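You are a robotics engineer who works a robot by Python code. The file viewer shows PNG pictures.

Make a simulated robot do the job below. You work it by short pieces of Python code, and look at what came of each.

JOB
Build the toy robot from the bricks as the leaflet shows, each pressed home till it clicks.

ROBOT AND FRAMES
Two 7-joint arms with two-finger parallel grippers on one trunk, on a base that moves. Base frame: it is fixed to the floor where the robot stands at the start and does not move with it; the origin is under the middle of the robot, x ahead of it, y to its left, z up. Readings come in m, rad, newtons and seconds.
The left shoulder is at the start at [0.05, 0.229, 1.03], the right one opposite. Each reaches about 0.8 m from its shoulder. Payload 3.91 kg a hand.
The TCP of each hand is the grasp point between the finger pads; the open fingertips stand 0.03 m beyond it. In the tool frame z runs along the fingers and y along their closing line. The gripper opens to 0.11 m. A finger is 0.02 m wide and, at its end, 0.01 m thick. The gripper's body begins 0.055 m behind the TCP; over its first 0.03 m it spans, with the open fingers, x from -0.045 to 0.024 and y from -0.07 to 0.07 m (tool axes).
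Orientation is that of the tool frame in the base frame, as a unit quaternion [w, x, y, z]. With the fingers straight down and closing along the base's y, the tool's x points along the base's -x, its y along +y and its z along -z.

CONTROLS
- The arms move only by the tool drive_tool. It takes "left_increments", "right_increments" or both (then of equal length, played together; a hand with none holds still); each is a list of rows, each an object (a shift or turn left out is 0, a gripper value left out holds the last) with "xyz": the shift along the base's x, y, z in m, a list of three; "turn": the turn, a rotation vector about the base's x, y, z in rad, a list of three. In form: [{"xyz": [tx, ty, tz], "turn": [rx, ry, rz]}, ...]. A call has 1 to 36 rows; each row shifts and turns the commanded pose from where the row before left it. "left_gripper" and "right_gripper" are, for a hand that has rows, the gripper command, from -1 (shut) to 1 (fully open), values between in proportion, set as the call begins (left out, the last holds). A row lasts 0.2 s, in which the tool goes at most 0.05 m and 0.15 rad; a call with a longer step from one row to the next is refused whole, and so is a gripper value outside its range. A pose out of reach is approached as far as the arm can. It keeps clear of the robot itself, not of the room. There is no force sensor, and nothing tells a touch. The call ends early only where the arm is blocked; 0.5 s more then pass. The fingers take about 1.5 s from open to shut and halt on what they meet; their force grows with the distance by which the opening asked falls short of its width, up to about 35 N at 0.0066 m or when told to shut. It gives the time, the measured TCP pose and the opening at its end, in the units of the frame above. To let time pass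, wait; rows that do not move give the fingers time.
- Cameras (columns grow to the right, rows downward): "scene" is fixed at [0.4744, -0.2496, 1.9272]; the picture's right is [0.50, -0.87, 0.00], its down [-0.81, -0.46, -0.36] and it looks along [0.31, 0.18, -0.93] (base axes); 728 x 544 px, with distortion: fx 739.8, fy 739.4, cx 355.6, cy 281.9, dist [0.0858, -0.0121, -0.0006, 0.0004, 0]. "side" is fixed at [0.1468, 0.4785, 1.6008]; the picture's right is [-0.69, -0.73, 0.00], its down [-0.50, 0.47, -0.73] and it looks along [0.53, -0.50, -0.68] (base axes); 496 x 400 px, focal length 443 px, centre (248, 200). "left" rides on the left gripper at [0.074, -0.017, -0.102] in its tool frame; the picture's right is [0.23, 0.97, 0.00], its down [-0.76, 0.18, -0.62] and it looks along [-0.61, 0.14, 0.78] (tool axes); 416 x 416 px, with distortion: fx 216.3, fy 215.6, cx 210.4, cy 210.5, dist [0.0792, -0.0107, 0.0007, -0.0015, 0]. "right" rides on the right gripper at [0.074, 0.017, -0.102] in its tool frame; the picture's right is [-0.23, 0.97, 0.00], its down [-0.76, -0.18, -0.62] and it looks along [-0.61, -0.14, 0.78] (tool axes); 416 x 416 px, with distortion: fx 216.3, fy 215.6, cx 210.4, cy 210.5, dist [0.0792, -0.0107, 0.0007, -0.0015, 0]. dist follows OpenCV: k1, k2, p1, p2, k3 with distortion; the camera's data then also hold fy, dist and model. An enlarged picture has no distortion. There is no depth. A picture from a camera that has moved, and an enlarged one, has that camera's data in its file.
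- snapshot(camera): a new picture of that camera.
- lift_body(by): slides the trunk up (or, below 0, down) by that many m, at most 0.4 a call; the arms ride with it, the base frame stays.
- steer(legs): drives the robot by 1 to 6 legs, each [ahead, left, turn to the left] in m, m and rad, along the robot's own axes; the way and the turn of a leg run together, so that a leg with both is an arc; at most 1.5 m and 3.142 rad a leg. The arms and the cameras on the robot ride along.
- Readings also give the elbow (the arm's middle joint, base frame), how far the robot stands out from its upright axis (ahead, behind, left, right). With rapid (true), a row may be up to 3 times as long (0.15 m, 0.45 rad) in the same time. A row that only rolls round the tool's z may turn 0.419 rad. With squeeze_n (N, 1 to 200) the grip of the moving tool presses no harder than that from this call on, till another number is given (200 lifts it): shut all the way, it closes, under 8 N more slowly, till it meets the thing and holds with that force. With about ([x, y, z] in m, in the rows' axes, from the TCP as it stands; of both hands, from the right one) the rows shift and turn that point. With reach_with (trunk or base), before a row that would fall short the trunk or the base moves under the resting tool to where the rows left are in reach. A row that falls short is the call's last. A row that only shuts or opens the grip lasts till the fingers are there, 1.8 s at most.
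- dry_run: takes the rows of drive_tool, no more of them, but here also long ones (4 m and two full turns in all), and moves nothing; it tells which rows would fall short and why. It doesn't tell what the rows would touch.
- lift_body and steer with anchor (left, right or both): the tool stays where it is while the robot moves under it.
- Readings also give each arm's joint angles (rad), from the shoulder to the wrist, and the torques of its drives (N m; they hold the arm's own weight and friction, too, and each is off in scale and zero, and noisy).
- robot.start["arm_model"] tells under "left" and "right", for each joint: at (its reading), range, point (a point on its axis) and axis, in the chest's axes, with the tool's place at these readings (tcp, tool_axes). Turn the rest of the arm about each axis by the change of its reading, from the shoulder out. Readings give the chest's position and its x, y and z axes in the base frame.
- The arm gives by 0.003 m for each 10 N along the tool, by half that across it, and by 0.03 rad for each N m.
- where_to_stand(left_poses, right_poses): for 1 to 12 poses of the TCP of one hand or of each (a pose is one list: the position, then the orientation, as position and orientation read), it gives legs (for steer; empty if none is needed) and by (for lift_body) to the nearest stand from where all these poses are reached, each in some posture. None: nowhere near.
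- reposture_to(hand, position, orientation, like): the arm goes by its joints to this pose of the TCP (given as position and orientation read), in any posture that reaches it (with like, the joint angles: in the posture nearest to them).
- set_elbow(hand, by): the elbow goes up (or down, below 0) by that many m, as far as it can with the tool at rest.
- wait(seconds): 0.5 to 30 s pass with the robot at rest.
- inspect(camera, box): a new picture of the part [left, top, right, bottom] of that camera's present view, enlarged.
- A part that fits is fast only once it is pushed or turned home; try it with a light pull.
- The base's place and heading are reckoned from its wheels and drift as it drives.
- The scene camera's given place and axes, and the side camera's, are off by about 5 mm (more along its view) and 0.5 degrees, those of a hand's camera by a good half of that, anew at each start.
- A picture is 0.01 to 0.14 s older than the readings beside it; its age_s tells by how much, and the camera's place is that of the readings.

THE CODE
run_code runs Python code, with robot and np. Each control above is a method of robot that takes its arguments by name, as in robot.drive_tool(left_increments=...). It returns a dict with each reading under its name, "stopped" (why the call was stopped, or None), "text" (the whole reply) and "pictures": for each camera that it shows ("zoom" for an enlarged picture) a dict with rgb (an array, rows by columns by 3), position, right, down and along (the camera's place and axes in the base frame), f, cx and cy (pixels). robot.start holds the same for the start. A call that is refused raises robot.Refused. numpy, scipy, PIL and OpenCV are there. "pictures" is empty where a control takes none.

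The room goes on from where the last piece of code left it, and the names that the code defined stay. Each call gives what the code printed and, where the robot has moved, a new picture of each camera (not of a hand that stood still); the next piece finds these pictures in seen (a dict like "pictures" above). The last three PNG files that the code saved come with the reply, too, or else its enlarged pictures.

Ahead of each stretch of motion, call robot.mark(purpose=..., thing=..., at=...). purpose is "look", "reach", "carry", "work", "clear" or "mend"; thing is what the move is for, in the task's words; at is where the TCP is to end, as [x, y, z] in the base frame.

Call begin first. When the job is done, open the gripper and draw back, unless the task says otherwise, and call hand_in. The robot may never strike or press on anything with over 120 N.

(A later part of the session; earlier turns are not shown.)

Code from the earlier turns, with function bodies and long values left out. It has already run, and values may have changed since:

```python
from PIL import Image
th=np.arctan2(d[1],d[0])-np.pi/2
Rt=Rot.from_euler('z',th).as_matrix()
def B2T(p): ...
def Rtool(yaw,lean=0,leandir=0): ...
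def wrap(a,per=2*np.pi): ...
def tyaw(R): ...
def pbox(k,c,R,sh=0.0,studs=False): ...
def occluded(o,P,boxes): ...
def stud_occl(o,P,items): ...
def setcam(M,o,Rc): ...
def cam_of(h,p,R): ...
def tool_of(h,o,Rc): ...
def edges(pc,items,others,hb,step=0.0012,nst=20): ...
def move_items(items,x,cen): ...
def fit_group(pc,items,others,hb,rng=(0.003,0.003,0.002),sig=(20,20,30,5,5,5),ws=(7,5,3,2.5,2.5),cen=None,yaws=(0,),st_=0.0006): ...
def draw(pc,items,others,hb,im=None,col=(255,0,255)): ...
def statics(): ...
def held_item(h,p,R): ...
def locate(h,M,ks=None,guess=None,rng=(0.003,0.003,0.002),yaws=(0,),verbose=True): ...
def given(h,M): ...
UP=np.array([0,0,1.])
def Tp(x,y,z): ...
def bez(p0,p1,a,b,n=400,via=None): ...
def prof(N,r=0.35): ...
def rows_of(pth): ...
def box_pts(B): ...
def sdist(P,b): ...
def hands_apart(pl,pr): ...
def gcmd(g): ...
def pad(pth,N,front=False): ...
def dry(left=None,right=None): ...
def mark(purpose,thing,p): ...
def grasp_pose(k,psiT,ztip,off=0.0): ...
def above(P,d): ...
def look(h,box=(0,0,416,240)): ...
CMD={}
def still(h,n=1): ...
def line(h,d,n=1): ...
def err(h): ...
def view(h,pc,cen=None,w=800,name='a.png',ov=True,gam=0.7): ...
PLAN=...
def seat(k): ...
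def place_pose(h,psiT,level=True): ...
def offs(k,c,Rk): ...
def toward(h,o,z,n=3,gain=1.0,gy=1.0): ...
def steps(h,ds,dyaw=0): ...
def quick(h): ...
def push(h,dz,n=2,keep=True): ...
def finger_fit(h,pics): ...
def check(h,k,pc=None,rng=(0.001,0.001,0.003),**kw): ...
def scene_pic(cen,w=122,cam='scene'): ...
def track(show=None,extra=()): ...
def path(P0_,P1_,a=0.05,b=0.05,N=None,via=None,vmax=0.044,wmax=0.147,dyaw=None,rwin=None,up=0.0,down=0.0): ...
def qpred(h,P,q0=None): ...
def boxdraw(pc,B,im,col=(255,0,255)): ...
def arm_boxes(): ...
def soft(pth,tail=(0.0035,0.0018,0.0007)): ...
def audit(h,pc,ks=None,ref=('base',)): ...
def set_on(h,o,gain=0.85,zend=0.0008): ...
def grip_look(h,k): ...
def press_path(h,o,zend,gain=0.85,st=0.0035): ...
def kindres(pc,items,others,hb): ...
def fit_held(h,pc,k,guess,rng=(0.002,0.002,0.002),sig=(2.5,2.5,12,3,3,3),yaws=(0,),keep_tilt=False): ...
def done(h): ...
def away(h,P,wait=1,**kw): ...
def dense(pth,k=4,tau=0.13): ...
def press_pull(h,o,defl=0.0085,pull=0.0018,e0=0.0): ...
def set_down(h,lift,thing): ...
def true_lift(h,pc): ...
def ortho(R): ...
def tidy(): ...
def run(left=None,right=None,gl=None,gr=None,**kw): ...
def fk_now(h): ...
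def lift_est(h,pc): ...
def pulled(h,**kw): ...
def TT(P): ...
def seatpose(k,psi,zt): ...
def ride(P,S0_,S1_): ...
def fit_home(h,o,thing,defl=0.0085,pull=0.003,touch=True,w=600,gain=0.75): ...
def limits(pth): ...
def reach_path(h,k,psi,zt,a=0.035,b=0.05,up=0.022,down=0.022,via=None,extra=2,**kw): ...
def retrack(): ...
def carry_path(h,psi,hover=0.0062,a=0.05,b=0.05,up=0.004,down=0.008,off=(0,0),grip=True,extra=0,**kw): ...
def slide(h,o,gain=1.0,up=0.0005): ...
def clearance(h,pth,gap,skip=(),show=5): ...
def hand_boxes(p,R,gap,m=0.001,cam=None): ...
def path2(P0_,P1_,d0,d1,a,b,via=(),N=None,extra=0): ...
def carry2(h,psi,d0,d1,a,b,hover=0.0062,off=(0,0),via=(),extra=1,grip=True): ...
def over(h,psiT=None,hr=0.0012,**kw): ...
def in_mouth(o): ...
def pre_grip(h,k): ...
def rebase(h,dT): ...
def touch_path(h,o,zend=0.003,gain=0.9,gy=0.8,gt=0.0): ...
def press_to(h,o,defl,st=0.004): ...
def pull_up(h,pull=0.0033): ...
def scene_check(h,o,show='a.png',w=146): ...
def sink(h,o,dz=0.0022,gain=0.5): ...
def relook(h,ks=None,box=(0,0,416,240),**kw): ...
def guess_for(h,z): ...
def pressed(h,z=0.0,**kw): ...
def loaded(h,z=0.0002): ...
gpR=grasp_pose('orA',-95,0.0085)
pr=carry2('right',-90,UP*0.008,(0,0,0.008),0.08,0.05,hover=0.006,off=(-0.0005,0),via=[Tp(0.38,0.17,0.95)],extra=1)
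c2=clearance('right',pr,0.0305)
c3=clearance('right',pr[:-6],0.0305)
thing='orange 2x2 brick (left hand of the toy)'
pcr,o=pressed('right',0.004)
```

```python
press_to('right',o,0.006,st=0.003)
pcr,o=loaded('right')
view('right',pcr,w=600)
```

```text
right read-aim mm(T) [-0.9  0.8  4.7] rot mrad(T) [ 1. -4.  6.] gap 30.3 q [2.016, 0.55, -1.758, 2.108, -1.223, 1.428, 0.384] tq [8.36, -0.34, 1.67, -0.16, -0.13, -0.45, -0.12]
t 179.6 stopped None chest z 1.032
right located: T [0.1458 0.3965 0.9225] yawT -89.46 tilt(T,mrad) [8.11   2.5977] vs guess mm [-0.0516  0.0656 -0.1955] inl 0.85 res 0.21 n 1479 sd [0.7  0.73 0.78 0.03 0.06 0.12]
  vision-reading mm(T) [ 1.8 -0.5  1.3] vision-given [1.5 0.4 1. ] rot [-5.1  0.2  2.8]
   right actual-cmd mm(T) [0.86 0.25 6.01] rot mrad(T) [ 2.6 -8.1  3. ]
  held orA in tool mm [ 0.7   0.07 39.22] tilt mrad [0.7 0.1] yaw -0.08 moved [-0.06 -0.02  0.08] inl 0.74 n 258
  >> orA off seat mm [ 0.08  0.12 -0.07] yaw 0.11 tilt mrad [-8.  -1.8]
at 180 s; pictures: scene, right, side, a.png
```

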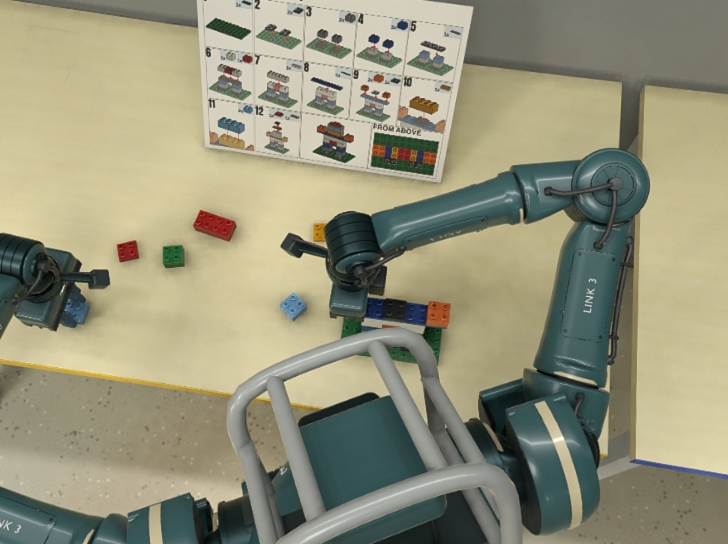

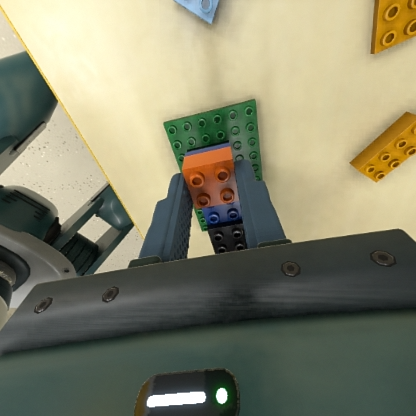

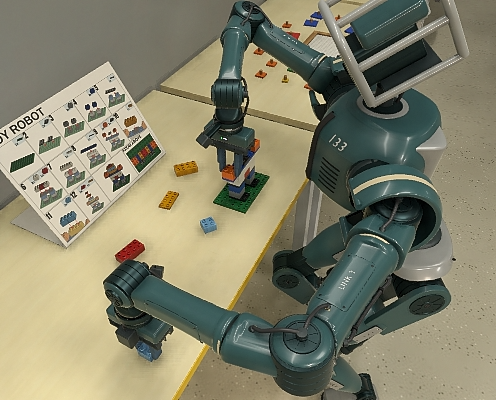

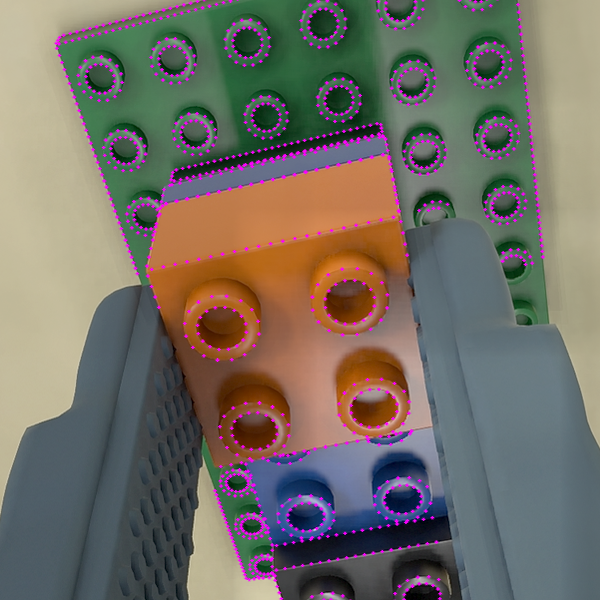

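```python
pcr,o,lift=pull_up('right',0.0026)
print(o,lift)
view('right',pcr,w=600)
```

```text
right read-aim mm(T) [ 0.7  0.3 -0.4] rot mrad(T) [ 4. -2.  6.] gap 30.3 q [2.037, 0.553, -1.766, 2.108, -1.204, 1.422, 0.375] tq [13.85, 0.02, 4.45, -2.35, 0.05, 0.17, -0.14]
t 180.4 stopped None chest z 1.0308
right located: T [0.1458 0.3966 0.9226] yawT -89.46 tilt(T,mrad) [ 5.5786 -0.4088] vs guess mm [ 0.068   0.0814 -0.227 ] inl 0.83 res 0.23 n 1521 sd [0.64 0.71 0.77 0.03 0.05 0.12]
  vision-reading mm(T) [ 0.2 -0.  -2.1] vision-given [ 0.7 -0.4 -2.7] rot [-4.3 -3.7  2.3]
   right actual-cmd mm(T) [ 0.92  0.33 -2.55] rot mrad(T) [-0.4 -5.6  3.1]
  held orA in tool mm [ 0.75  0.09 39.15] tilt mrad [0.6 0.1] yaw -0.10 moved [ 0.05  0.02 -0.08] inl 0.70 n 258
  >> orA off seat mm [0.07 0.13 0.05] yaw 0.13 tilt mrad [-5.5  1. ]
  commanded lift 2.6
  lifted by reading/camera/joints mm 3.3 2.9 2.4
(array([0.    , 0.0001, 0.    ]), np.float64(0.002261203844992843)) 0.0028917209014623912
at 180 s; pictures: scene, side, a.png
```

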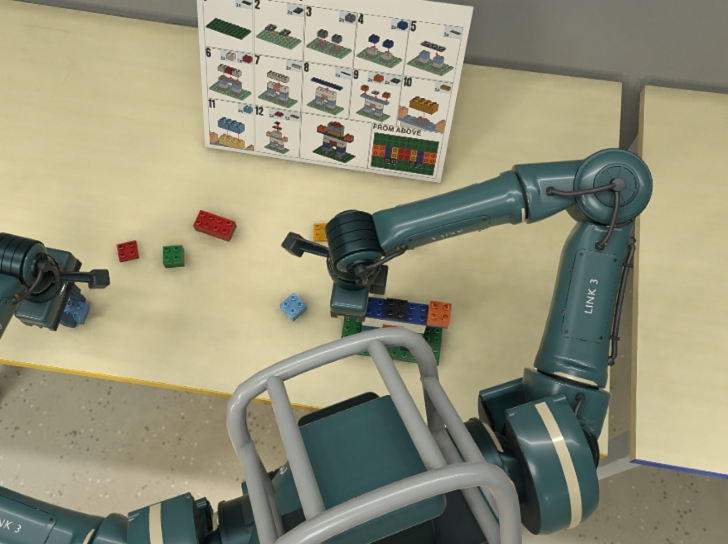

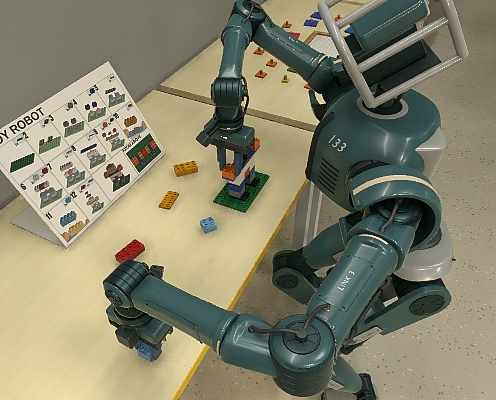

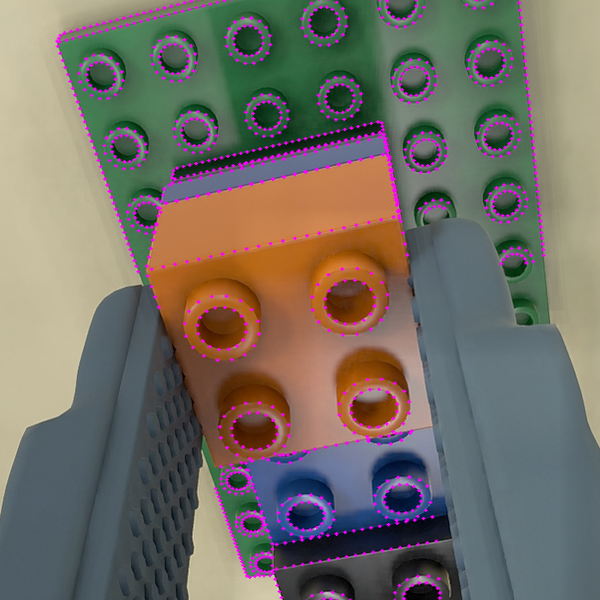

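```python
set_down('right',0.0028,thing); done('right'); track()
gp=grasp_pose('yB',-133,0.0085)
print(B2T(gp[0]), B2T(CMD['right'][0]))
pr=[CMD['right']]+soft(path2(CMD['right'],gp,UP*0.022,UP*0.025,0.03,0.07,extra=1),(0.003,0.001))
limits(pr); clearance('right',pr,0.05,skip=())
dry(None,pr) if True else None
for P in pr: print((B2T(P[0])*1e3).round(0), round(np.degrees(tyaw(P[1])-th)))
```

```text
right read-aim mm(T) [-1.2  1.1 -0.9] rot mrad(T) [ 2. -3.  6.] gap 30.3 q [2.033, 0.55, -1.77, 2.11, -1.21, 1.419, 0.38] tq [12.58, 1.14, 3.99, -2.39, 0.02, 0.1, -0.23]
t 181.1 stopped None chest z 1.031
model moved mm(T) [-0.53 -0.15] deg 0.14 inl 0.77 n 358 sd [2.65 0.1  0.09]
[0.3279 0.3316 0.8195] [0.1449 0.3963 0.9221]
right clear mm: orA 7@3, yB 8@11, b210 10@0, w26 15@0, k22 30@6 | rows 13
every row is in reach
[145. 396. 922.] -90
[145. 396. 922.] -90
[145. 396. 926.] -90
[145. 396. 943.] -90
[168. 388. 952.] -93
[202. 376. 945.] -100
[236. 364. 932.] -108
[268. 353. 916.] -116
[298. 342. 895.] -123
[321. 334. 868.] -131
[328. 332. 840.] -133
[328. 332. 824.] -133
[328. 332. 820.] -133
[328. 332. 820.] -133
at 181 s; pictures: scene, side, 2260_zoom.png
```

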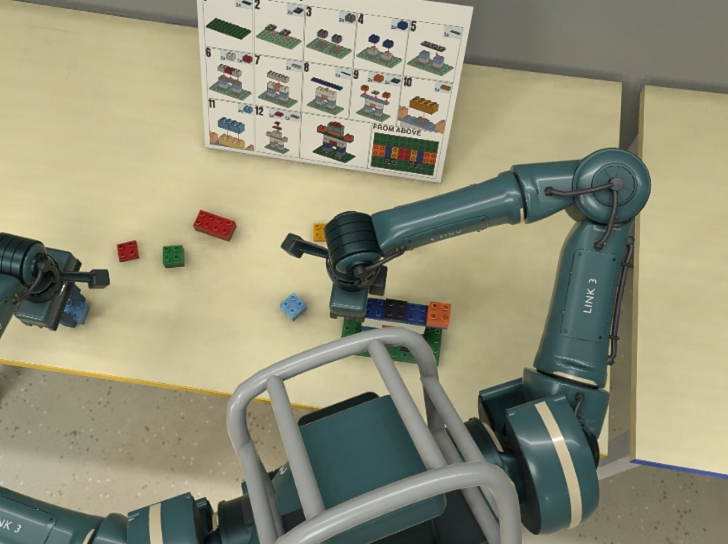

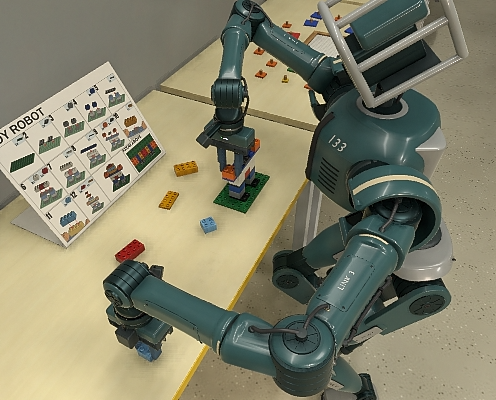

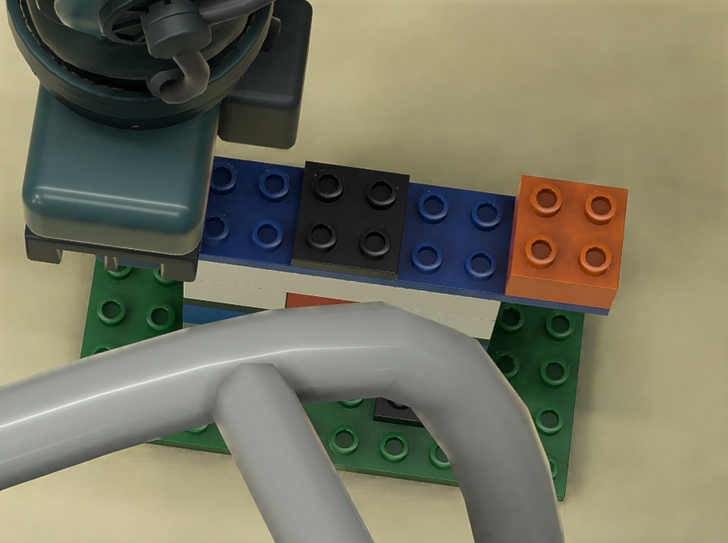

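```python
pr=[CMD['right']]+soft(path2(CMD['right'],gp,UP*0.026,UP*0.025,0.03,0.07,extra=1),(0.003,0.001))
limits(pr); clearance('right',pr,0.05)
mark('reach','yellow 2x4 brick',gp[0])
run(right=pr,gr=0.05)
track()
pcr=pre_grip('right','yB')
```

```text
right clear mm: orA 8@3, yB 8@12, b210 10@0, w26 15@0, k22 32@6 | rows 14
right read-aim mm(T) [ 0.6  2.  -1.6] rot mrad(T) [ 2.  0. -2.] gap 50.2 q [1.845, 0.775, -2.011, 1.735, -1.41, 1.299, 0.548] tq [15.55, -0.93, 4.7, -0.46, 0.03, -0.02, -0.1]
t 184.3 stopped None chest z 1.0301
model moved mm(T) [0.15 0.12] deg -0.05 inl 0.77 n 1095 sd [1.25 0.06 0.06]
  held yB in tool mm [-1.01  0.32 38.39] tilt mrad [-1.  -1.1] yaw -0.01 moved [-1.01  0.32 -0.11] inl 0.77 n 510
at 184 s; pictures: scene, right, side, a.png
```

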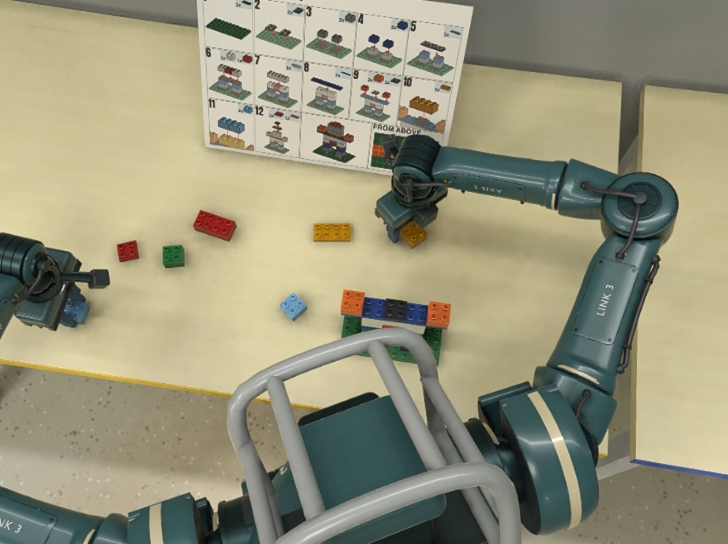

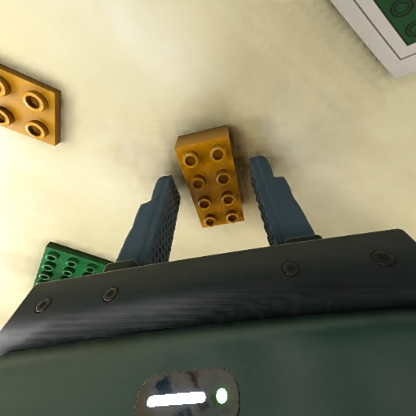

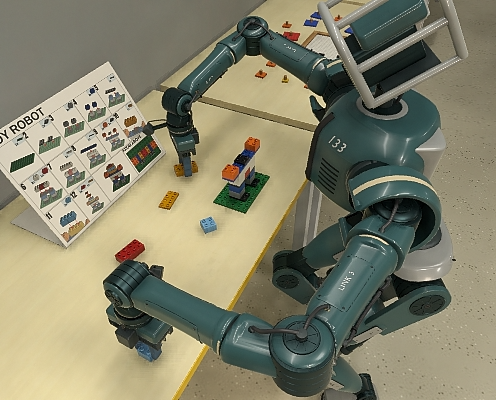

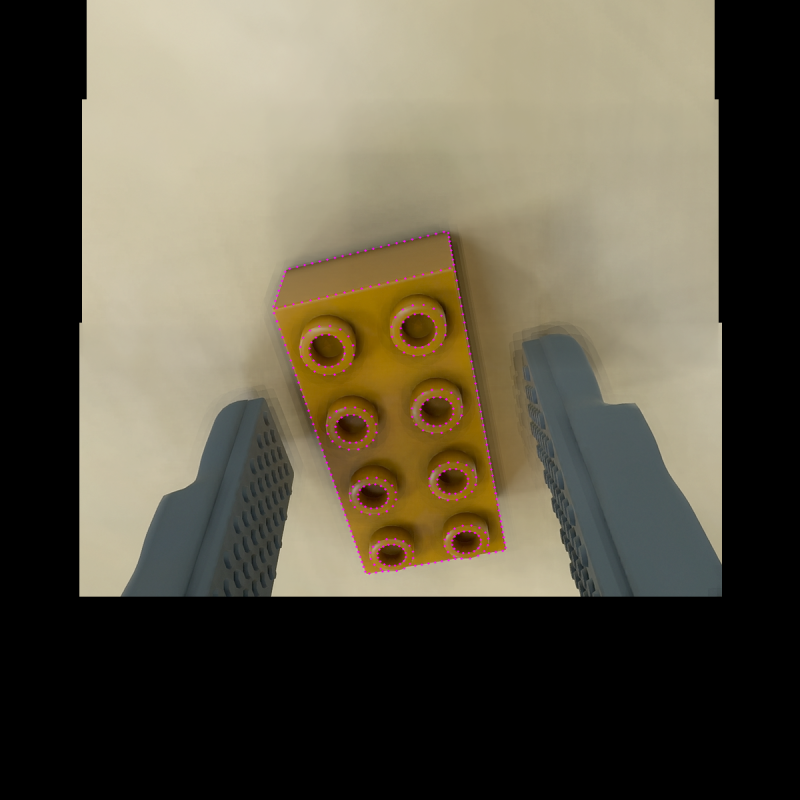

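```python
pr=carry2('right',-90,(0,0,0.025),(0,0,0.018),0.08,0.035)
clearance('right',pr,0.032,skip=('yB',)); dry(None,pr)
for P in pr: print((B2T(P[0])*1e3).round(0), round(np.degrees(tyaw(P[1])-th)))
print(PLAN)
```

```text
right clear mm: k22 2@18, b210 9@18, w26 15@18, orB 16@13, orA 16@13 | rows 16
every row is in reach
[328. 332. 820.] -133
[328. 332. 820.] -133
[328. 332. 820.] -133
[328. 332. 820.] -133
[328. 332. 823.] -133
[328. 332. 840.] -133
[323. 332. 868.] -131
[302. 332. 897.] -124
[274. 332. 921.] -116
[242. 333. 939.] -109
[207. 333. 954.] -101
[172. 334. 962.] -94
[146. 334. 954.] -89
[146. 334. 940.] -89
[146. 334. 937.] -89
[146. 334. 935.] -89
[146. 334. 934.] -89
{'k23A': (-0.008, 0.032, np.float64(0.0064), 1), 'k23B': (-0.008, -0.032, np.float64(0.0064), 1), 'greyA': (0, 0.032, np.float64(0.0128), 0), 'greyB': (0, -0.032, np.float64(0.0128), 0), 'blueA': (0, 0.032, np.float64(0.032), 0), 'blueB': (0, -0.032, np.float64(0.032), 0), 'k26': (0, 0, np.float64(0.051199999999999996), 0), 'whiteA': (0, 0.032, np.float64(0.0576), 0), 'red': (0, 0, np.float64(0.0576), 0), 'whiteB': (0, -0.032, np.float64(0.0576), 0), 'w26': (0, 0, np.float64(0.0768), 0), 'b210': (0, 0, np.float64(0.09599999999999999), 0), 'orA': (0, 0.064, np.float64(0.10239999999999999), 0), 'orB': (0, -0.064, np.float64(0.10239999999999999), 0), 'k22': (0, 0, np.float64(0.10239999999999999), 0), 'yB': (0, 0, np.float64(0.1088), 0), 'lbA': (0, -0.016, np.float64(0.128), 0), 'lbB': (0, 0.016, np.float64(0.128), 0), 'yP': (0, 0, np.float64(0.1472), 0), 'redP': (0, 0, np.float64(0.1536), 0)}
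at 184 s; pictures: scene, side
```

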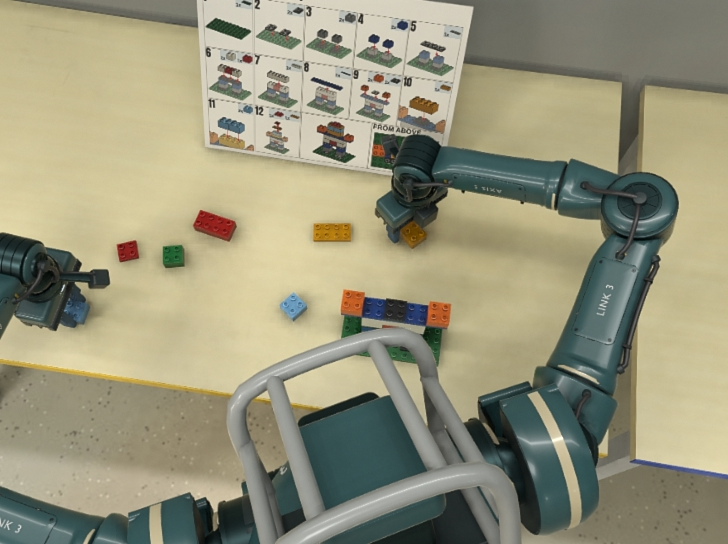

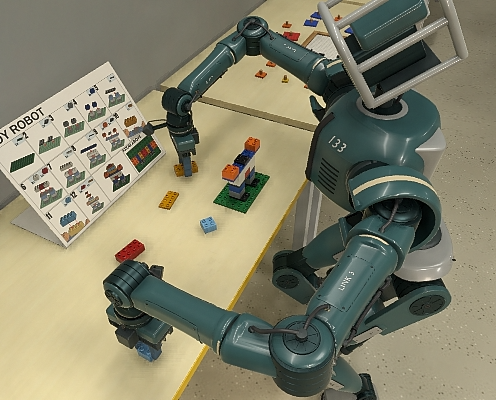

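```python
a=robot.inspect(camera='scene',box=[335,60,460,155])['pictures']['zoom']['rgb']
b=robot.inspect(camera='scene',box=[200,85,325,178])['pictures']['zoom']['rgb']
c=robot.inspect(camera='scene',box=[290,105,390,180])['pictures']['zoom']['rgb']
Image.fromarray(a).save('l1.png');Image.fromarray(b).save('l2.png');Image.fromarray(c).save('l3.png')
```

```text
at 184 s; pictures: l1.png, l2.png, l3.png
```

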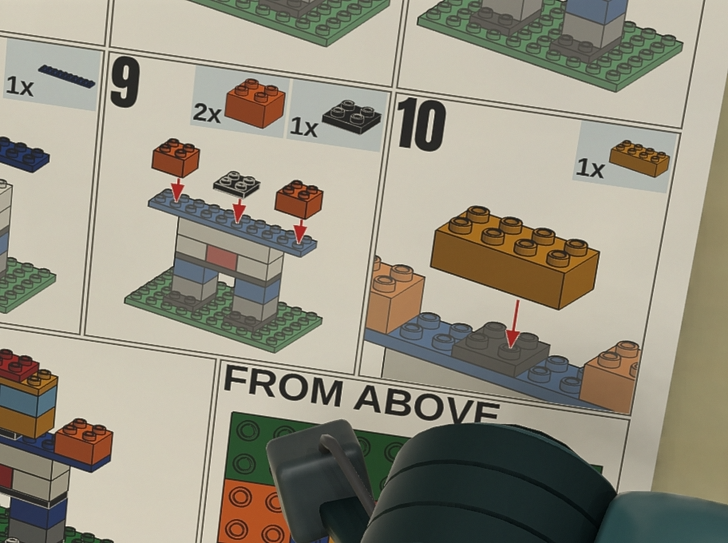

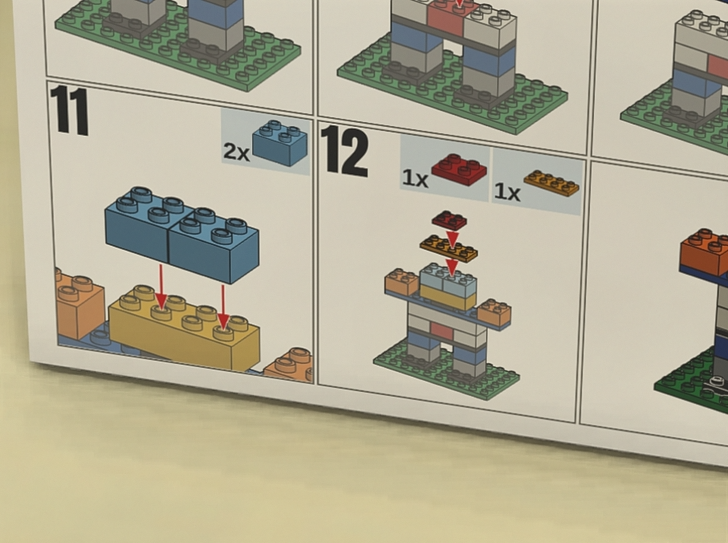

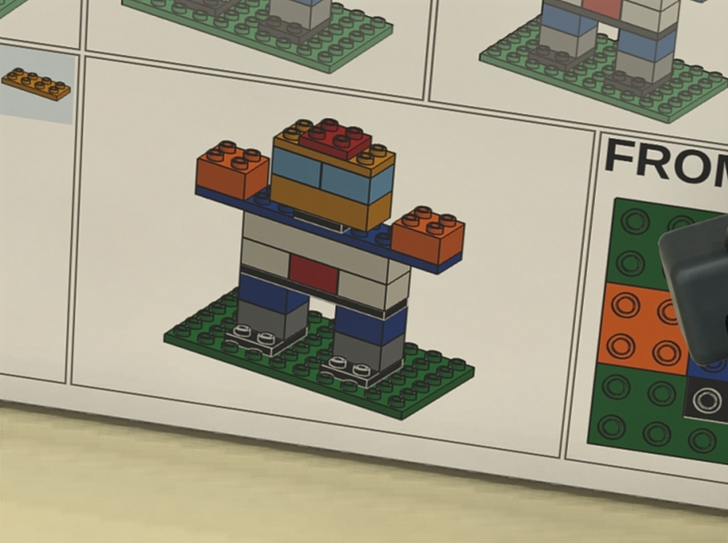

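```python
thing='yellow 2x4 brick (head of the toy)'
mark('carry',thing,pr[-1][0])
run(right=pr,gr=0)
pcr,o=over('right',hr=0.002)
view('right',pcr,w=900)
```

```text
right read-aim mm(T) [-0.3  1.1 -0.5] rot mrad(T) [3. 2. 4.] gap 30.2 q [2.084, 0.768, -1.758, 2.269, -1.176, 1.473, 0.333] tq [10.73, -1.07, 3.64, -1.94, -0.01, 0.0, -0.12]
t 188.3 stopped None chest z 1.0316
right located: T [0.1463 0.3346 0.9352] yawT -89.30 tilt(T,mrad) [3.1911 3.4424] vs guess mm [0.0285 0.4076 0.8574] inl 0.72 res 0.31 n 1814 sd [0.46 0.45 0.63 0.02 0.03 0.1 ]
  vision-reading mm(T) [ 0.4 -0.7  1.3] vision-given [ 1.1 -0.6  0.2] rot [-2.5 -0.3  0.2]
   right actual-cmd mm(T) [0.03 0.41 0.86] rot mrad(T) [ 3.4 -3.2  1.6]
  held yB in tool mm [-1.06  0.13 38.35] tilt mrad [ 1.6 -3.4] yaw -0.07 moved [-0.04  0.13 -0.04] inl 0.81 n 452
  >> yB off seat mm [0.29 0.5  7.09] yaw 0.17 tilt mrad [-6.6 -1.8]
at 188 s; pictures: scene, right, side, a.png
```

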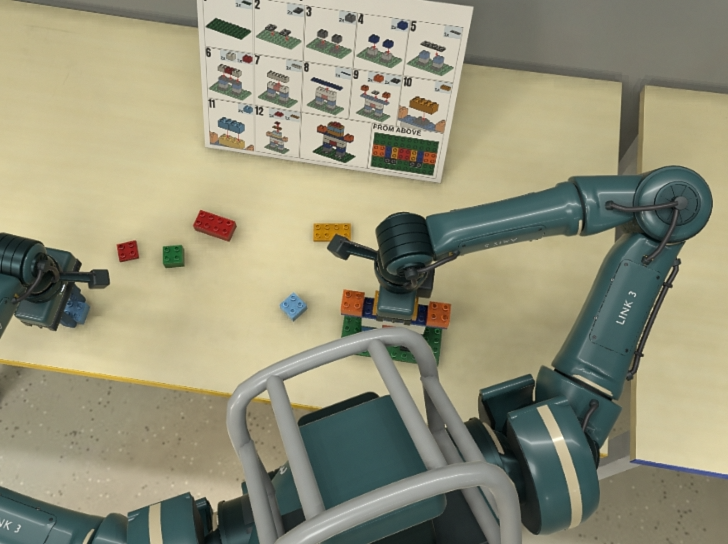

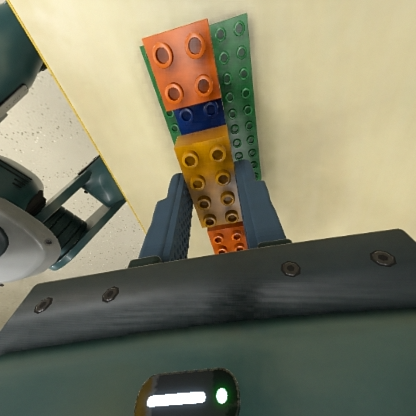

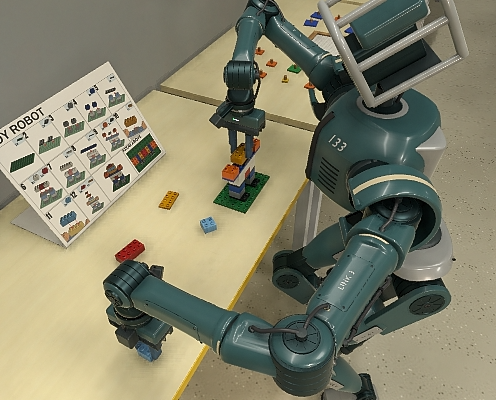

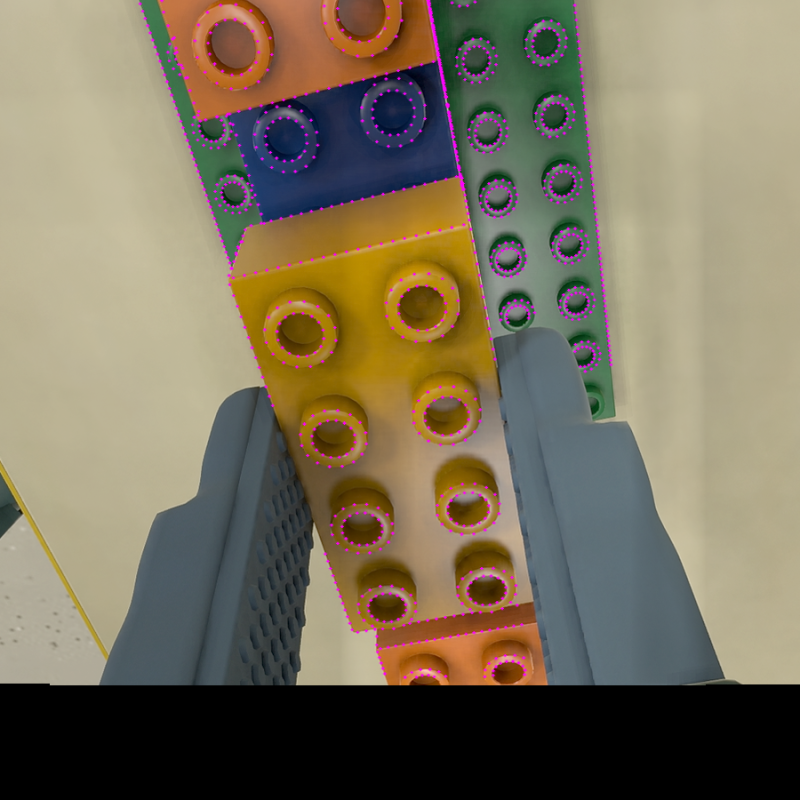

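```python
mark('work',thing,place_pose('right',-90)[0])
run(right=touch_path('right',o,zend=0.0037,gain=0.85,gt=0.5))
pcr,o=pressed('right',0.0038)
print(o,in_mouth(o))
view('right',pcr,w=800)
```

```text
right read-aim mm(T) [-1.7  1.8  0.8] rot mrad(T) [ 3. -2.  6.] gap 30.2 q [2.079, 0.77, -1.761, 2.278, -1.187, 1.468, 0.339] tq [10.39, -0.35, 3.52, -1.83, 0.08, 0.09, -0.16]
t 189.2 stopped None chest z 1.0317
right located: T [0.146  0.3341 0.9318] yawT -89.48 tilt(T,mrad) [3.3649 3.905 ] vs guess mm [-0.2031 -0.169  -0.1967] inl 0.77 res 0.36 n 1782 sd [0.46 0.42 0.63 0.02 0.03 0.1 ]
  vision-reading mm(T) [ 1.6 -1.5 -0. ] vision-given [ 1.3  1.1 -0.3] rot [-4.7 -1.6  4. ]
   right actual-cmd mm(T) [-0.17  0.24  0.76] rot mrad(T) [ 4.9 -6.6  0.8]
  held yB in tool mm [-1.06  0.15 38.34] tilt mrad [ 1.7 -4.4] yaw -0.09 moved [-0.    0.02 -0.01] inl 0.80 n 452
  >> yB off seat mm [-0.01 -0.04  3.61] yaw 0.00 tilt mrad [-7.8 -2.1]
(array([ 0.    , -0.    ,  0.0036]), np.float64(4.468848201444331e-05)) True
at 189 s; pictures: scene, right, side, a.png
```

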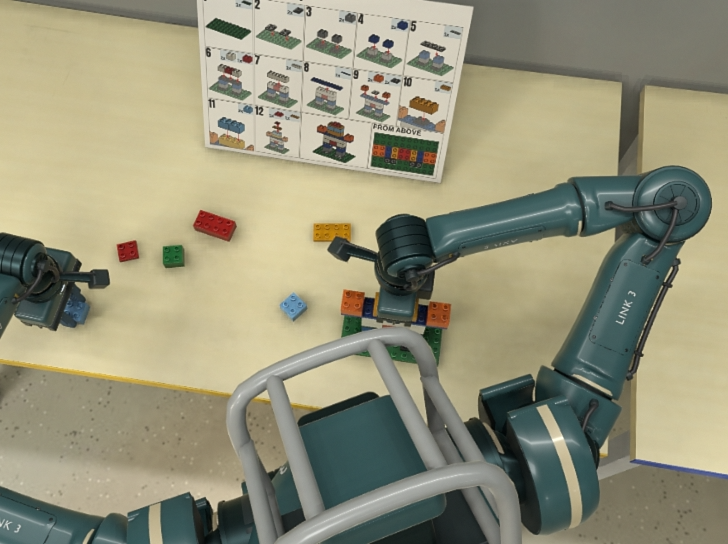

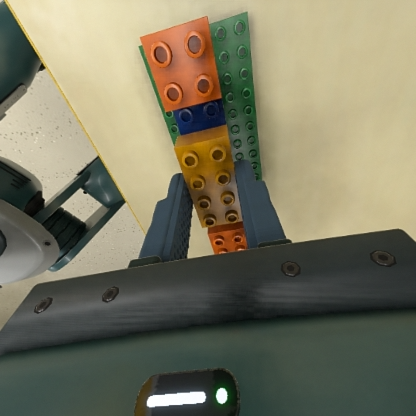

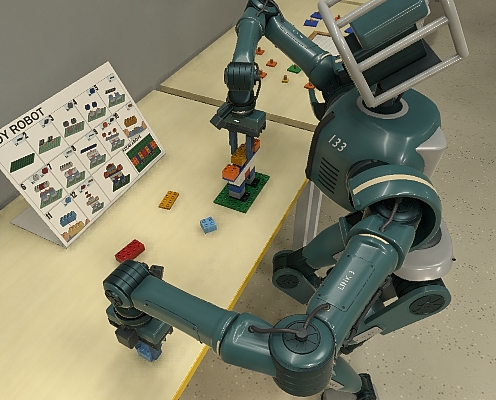

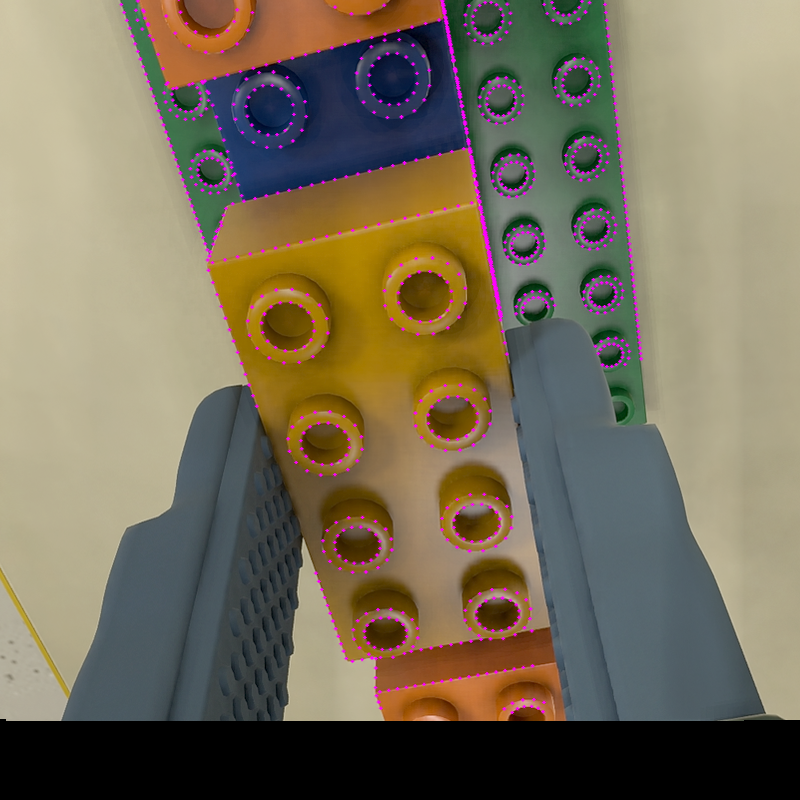

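```python
pcr,o,lift=fit_home('right',o,thing,defl=0.0078,pull=0.0026,touch=False,w=800)
print(o,lift)
```

```text
right read-aim mm(T) [-1.4  1.3 -1.3] rot mrad(T) [ 1. -0.  6.] gap 30.2 q [2.091, 0.766, -1.782, 2.272, -1.185, 1.456, 0.332] tq [12.1, -1.33, 4.09, -2.75, 0.02, 0.03, -0.17]
t 191.2 stopped None chest z 1.0311
right located: T [0.146  0.3342 0.9282] yawT -89.51 tilt(T,mrad) [2.4438 2.4127] vs guess mm [ 0.0097  0.1139 -0.1907] inl 0.77 res 0.32 n 1710 sd [0.46 0.43 0.64 0.02 0.03 0.11]
  vision-reading mm(T) [ 1.2 -1.  -1.2] vision-given [-0.2  0.1 -1. ] rot [-3.9 -0.9  3.7]
   right actual-cmd mm(T) [-0.16  0.35 -2.59] rot mrad(T) [ 3.4 -5.7  0.3]
  held yB in tool mm [-1.06  0.16 38.34] tilt mrad [ 1.9 -4.6] yaw -0.10 moved [-0.    0.01 -0.  ] inl 0.83 n 452
  >> yB off seat mm [-0.03  0.02  0.01] yaw -0.02 tilt mrad [-7.  -0.4]
  commanded lift 2.6
  lifted by reading/camera/joints mm 2.4 1.2 1.7
(array([-0.,  0.,  0.]), np.float64(-0.000333245018458328)) 0.0017969816806604848
at 191 s; pictures: scene, side, a.png
```

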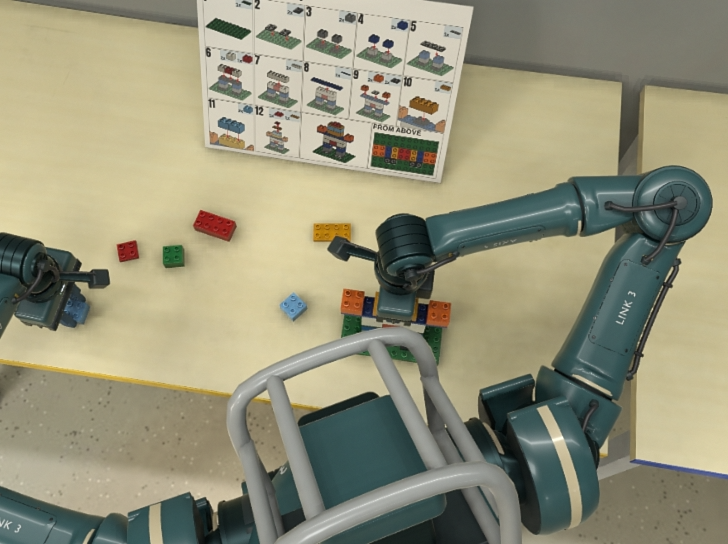

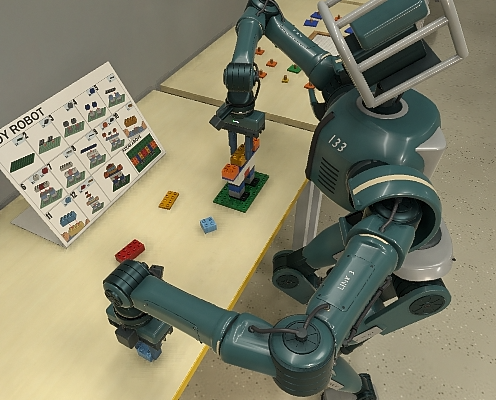

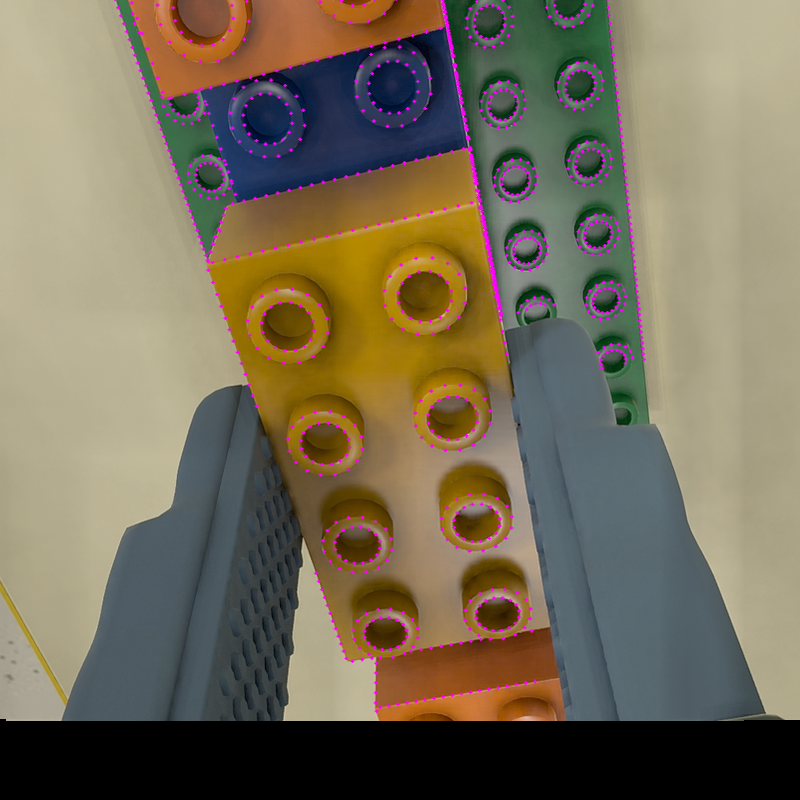

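```python
set_down('right',0.0023,thing); done('right'); track()
print(B2T(CMD['left'][0]),HELD['left'],GAP)
```

```text
right read-aim mm(T) [ 0.1  1.5 -1.7] rot mrad(T) [ 3. -2.  6.] gap 30.2 q [2.087, 0.764, -1.784, 2.274, -1.192, 1.452, 0.332] tq [11.14, -1.4, 3.74, -2.48, 0.09, 0.15, -0.18]
t 191.8 stopped None chest z 1.0312
model moved mm(T) [1.13 0.52] deg 0.21 inl 0.78 n 762 sd [1.55 0.09 0.07]
[0.0965 0.8401 0.8195] ('lbA', array([0.0013, 0.    , 0.0387]), array([[ 0., -1.,  0.],
       [-1.,  0., -0.],
       [ 0., -0., -1.]])) {'left': 0.0303, 'right': 0.0302}
at 192 s; pictures: scene, side, 2359_zoom.png
```

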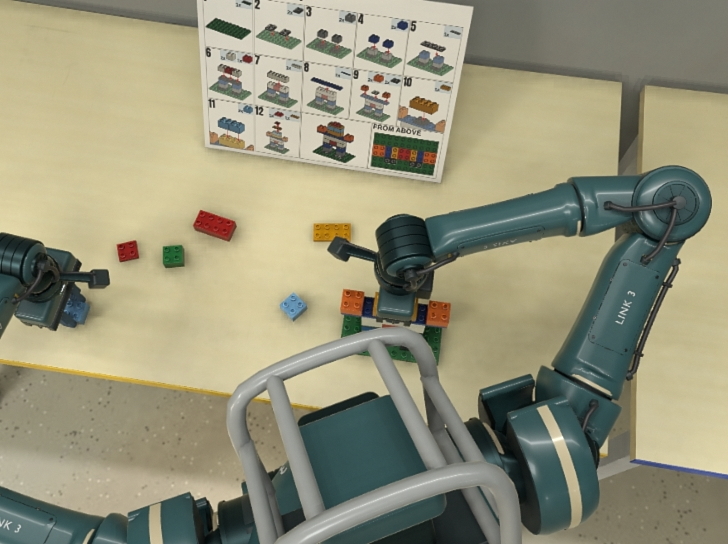

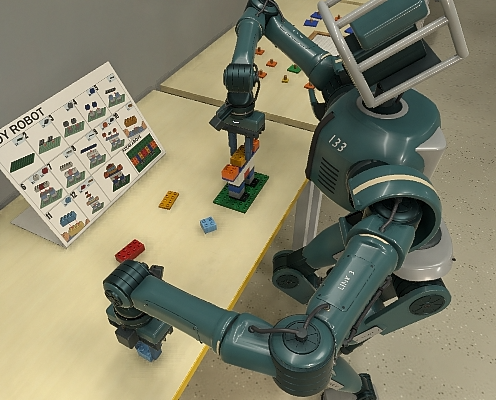

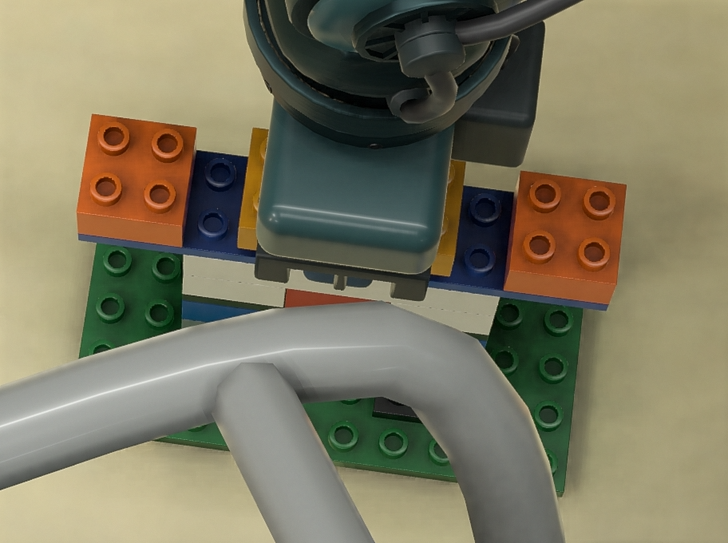

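```python
rest=(Tp(0.20,0.07,0.975),Rtool(np.radians(-90)+th))
print(B2T(rest[0]))
pr=[CMD['right']]+path2(CMD['right'],rest,UP*0.026,Rt@np.array([-0.002,0.02,0.002]),0.025,0.06,extra=1)
pl=carry2('left',90,(0,0,0.022),(0,0,0.016),0.10,0.04,grip=False,extra=1)
limits(pr)
N=max(len(pl),len(pr))-1
print(len(pl),len(pr))
clearance('right',pr,0.05); clearance('left',pl,0.032,skip=('lbA',)); hands_apart(pad(pl,N),pad(pr,N)); dry(pl,pr)
qpred('right',rest); qpred('left',pl[-1])
for a,b in zip(pad(pl,N),pad(pr,N)): print((B2T(a[0])*1e3).round(0), round(np.degrees(tyaw(a[1])-th)),(B2T(b[0])*1e3).round(0), round(np.degrees(tyaw(b[1])-th)))
```

```text
[0.2   0.07  0.975]
24 13
right clear mm: yB 8@0, k22 9@0, b210 13@0, w26 19@0, orB 31@4 | rows 12
left clear mm: yB 2@25, orB 19@25, k22 22@25, b210 28@25, orA 33@15 | rows 23
hands apart mm 59
every row is in reach
right q [ 1.76  1.75 -1.19  2.29 -1.2   2.01 -0.48] miss 0.0000
left q [ 1.87 -0.2  -1.47  1.51 -1.28  1.63 -0.3 ] miss 0.0002
[ 97. 840. 820.] 87 [146. 334. 928.] -90
[ 97. 840. 821.] 87 [146. 334. 928.] -90
[ 97. 840. 829.] 87 [146. 334. 932.] -90
[ 97. 840. 844.] 87 [146. 334. 950.] -90
[ 97. 831. 865.] 87 [151. 313. 967.] -90
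[100. 807. 885.] 87 [160. 276. 974.] -90
[103. 775. 902.] 87 [169. 237. 977.] -90
[107. 738. 917.] 88 [178. 199. 979.] -90
[110. 698. 930.] 88 [186. 160. 979.] -90
[114. 658. 941.] 88 [193. 122. 979.] -90
[118. 618. 950.] 89 [198.  91. 977.] -90
[122. 577. 959.] 89 [200.  74. 975.] -90
[126. 536. 966.] 89 [200.  70. 975.] -90
[130. 495. 972.] 90 [200.  70. 975.] -90
[134. 454. 977.] 90 [200.  70. 975.] -90
[138. 414. 980.] 90 [200.  70. 975.] -90
[142. 377. 981.] 90 [200.  70. 975.] -90
[145. 347. 980.] 91 [200.  70. 975.] -90
[147. 324. 976.] 91 [200.  70. 975.] -90
[148. 319. 963.] 91 [200.  70. 975.] -90
[148. 319. 960.] 91 [200.  70. 975.] -90
[148. 319. 956.] 91 [200.  70. 975.] -90
[148. 319. 955.] 91 [200.  70. 975.] -90
[148. 319. 954.] 91 [200.  70. 975.] -90
at 192 s; pictures: scene, side
```

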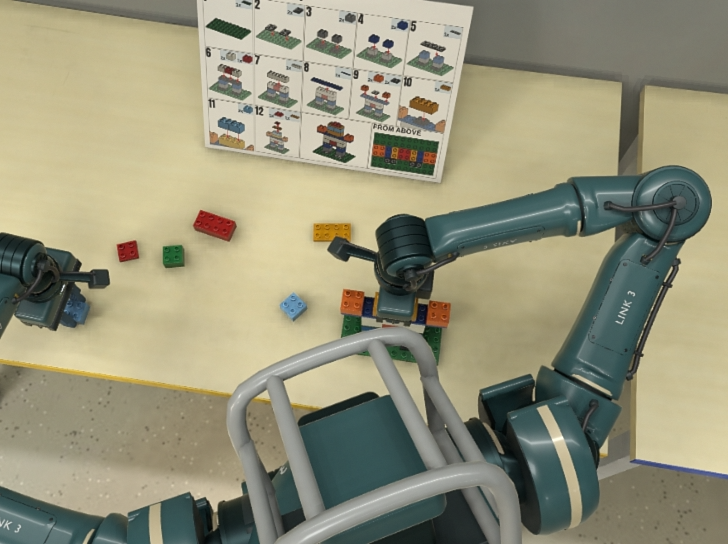

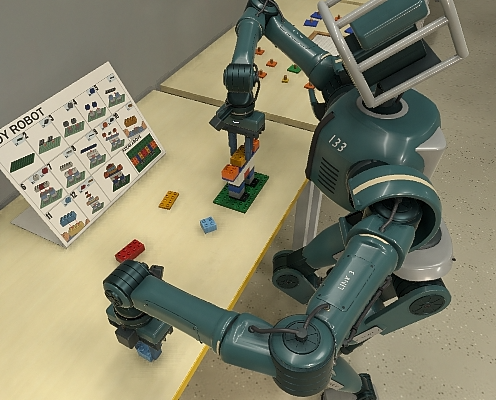

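```python
rest=(Tp(0.27,0.075,0.975),Rtool(np.radians(-90)+th))
pr=[CMD['right']]+path2(CMD['right'],rest,UP*0.026,Rt@np.array([-0.008,0.018,0.002]),0.025,0.06,extra=1)
pl=carry2('left',90,(0,0,0.022),(0,0,0.016),0.10,0.04,hover=0.0066,grip=False,extra=1)
limits(pr); N=max(len(pl),len(pr))-1
cr=clearance('right',pr,0.05); cl=clearance('left',pl,0.032,skip=('lbA',)); ha=hands_apart(pad(pl,N),pad(pr,N)); dry(pl,pr); qpred('right',rest)
assert ha>0.05 and min(cr.values())>0.005
thing='light blue 2x2 brick (first eye of the toy)'
mark('carry',thing,pl[-1][0])
run(left=pl,right=pr,gl=0,gr=0.05)
track()
pcl,o=over('left',hr=0.002)
view('left',pcl,w=700)
```

```text
right clear mm: yB 8@0, k22 9@0, b210 13@0, w26 19@0, orB 32@5 | rows 13
left clear mm: yB 3@25, orB 19@25, k22 22@25, b210 28@25, orA 33@15 | rows 23
hands apart mm 105
every row is in reach
right q [ 2.26  1.6  -1.78  2.06 -1.34  2.   -0.59] miss 0.0000
left read-aim mm(T) [ 0.1  0.8 -0.4] rot mrad(T) [-2. -1. -7.] gap 30.3 q [1.927, -0.188, -1.522, 1.515, -1.222, 1.569, -0.321] tq [10.31, 3.13, 5.04, -2.05, -0.1, -0.06, -0.01]
right read-aim mm(T) [ 0.2  1.8 -1.6] rot mrad(T) [1. 3. 4.] gap 50.4 q [2.154, 1.593, -1.676, 2.061, -1.342, 1.997, -0.59] tq [5.62, -6.03, 3.74, -0.39, 0.01, 0.05, -0.13]
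t 196.6 stopped None chest z 1.0306
model moved mm(T) [-0.02 -0.03] deg -0.04 inl 0.80 n 552 sd [1.55 0.08 0.08]
left located: T [0.1483 0.3201 0.954 ] yawT 90.33 tilt(T,mrad) [ 1.7529 -2.1118] vs guess mm [ 0.7443  1.0684 -0.2558] inl 0.75 res 0.32 n 2271 sd [0.39 0.43 0.54 0.03 0.03 0.09]
  vision-reading mm(T) [0.6 0.3 0.1] vision-given [ 1.3 -0.9 -0.3] rot [0.5 0.7 0.4]
   left actual-cmd mm(T) [ 0.74  1.07 -0.26] rot mrad(T) [-2.1 -1.8 -8.5]
  held lbA in tool mm [ 1.36 -0.06 38.61] tilt mrad [-0.4  0.1] yaw 0.02 moved [ 0.06 -0.06 -0.07] inl 0.74 n 258
  >> lbA off seat mm [0.9  0.94 6.41] yaw -0.46 tilt mrad [-1.8  2.5]
at 197 s; pictures: scene, right, left, side, a.png
```

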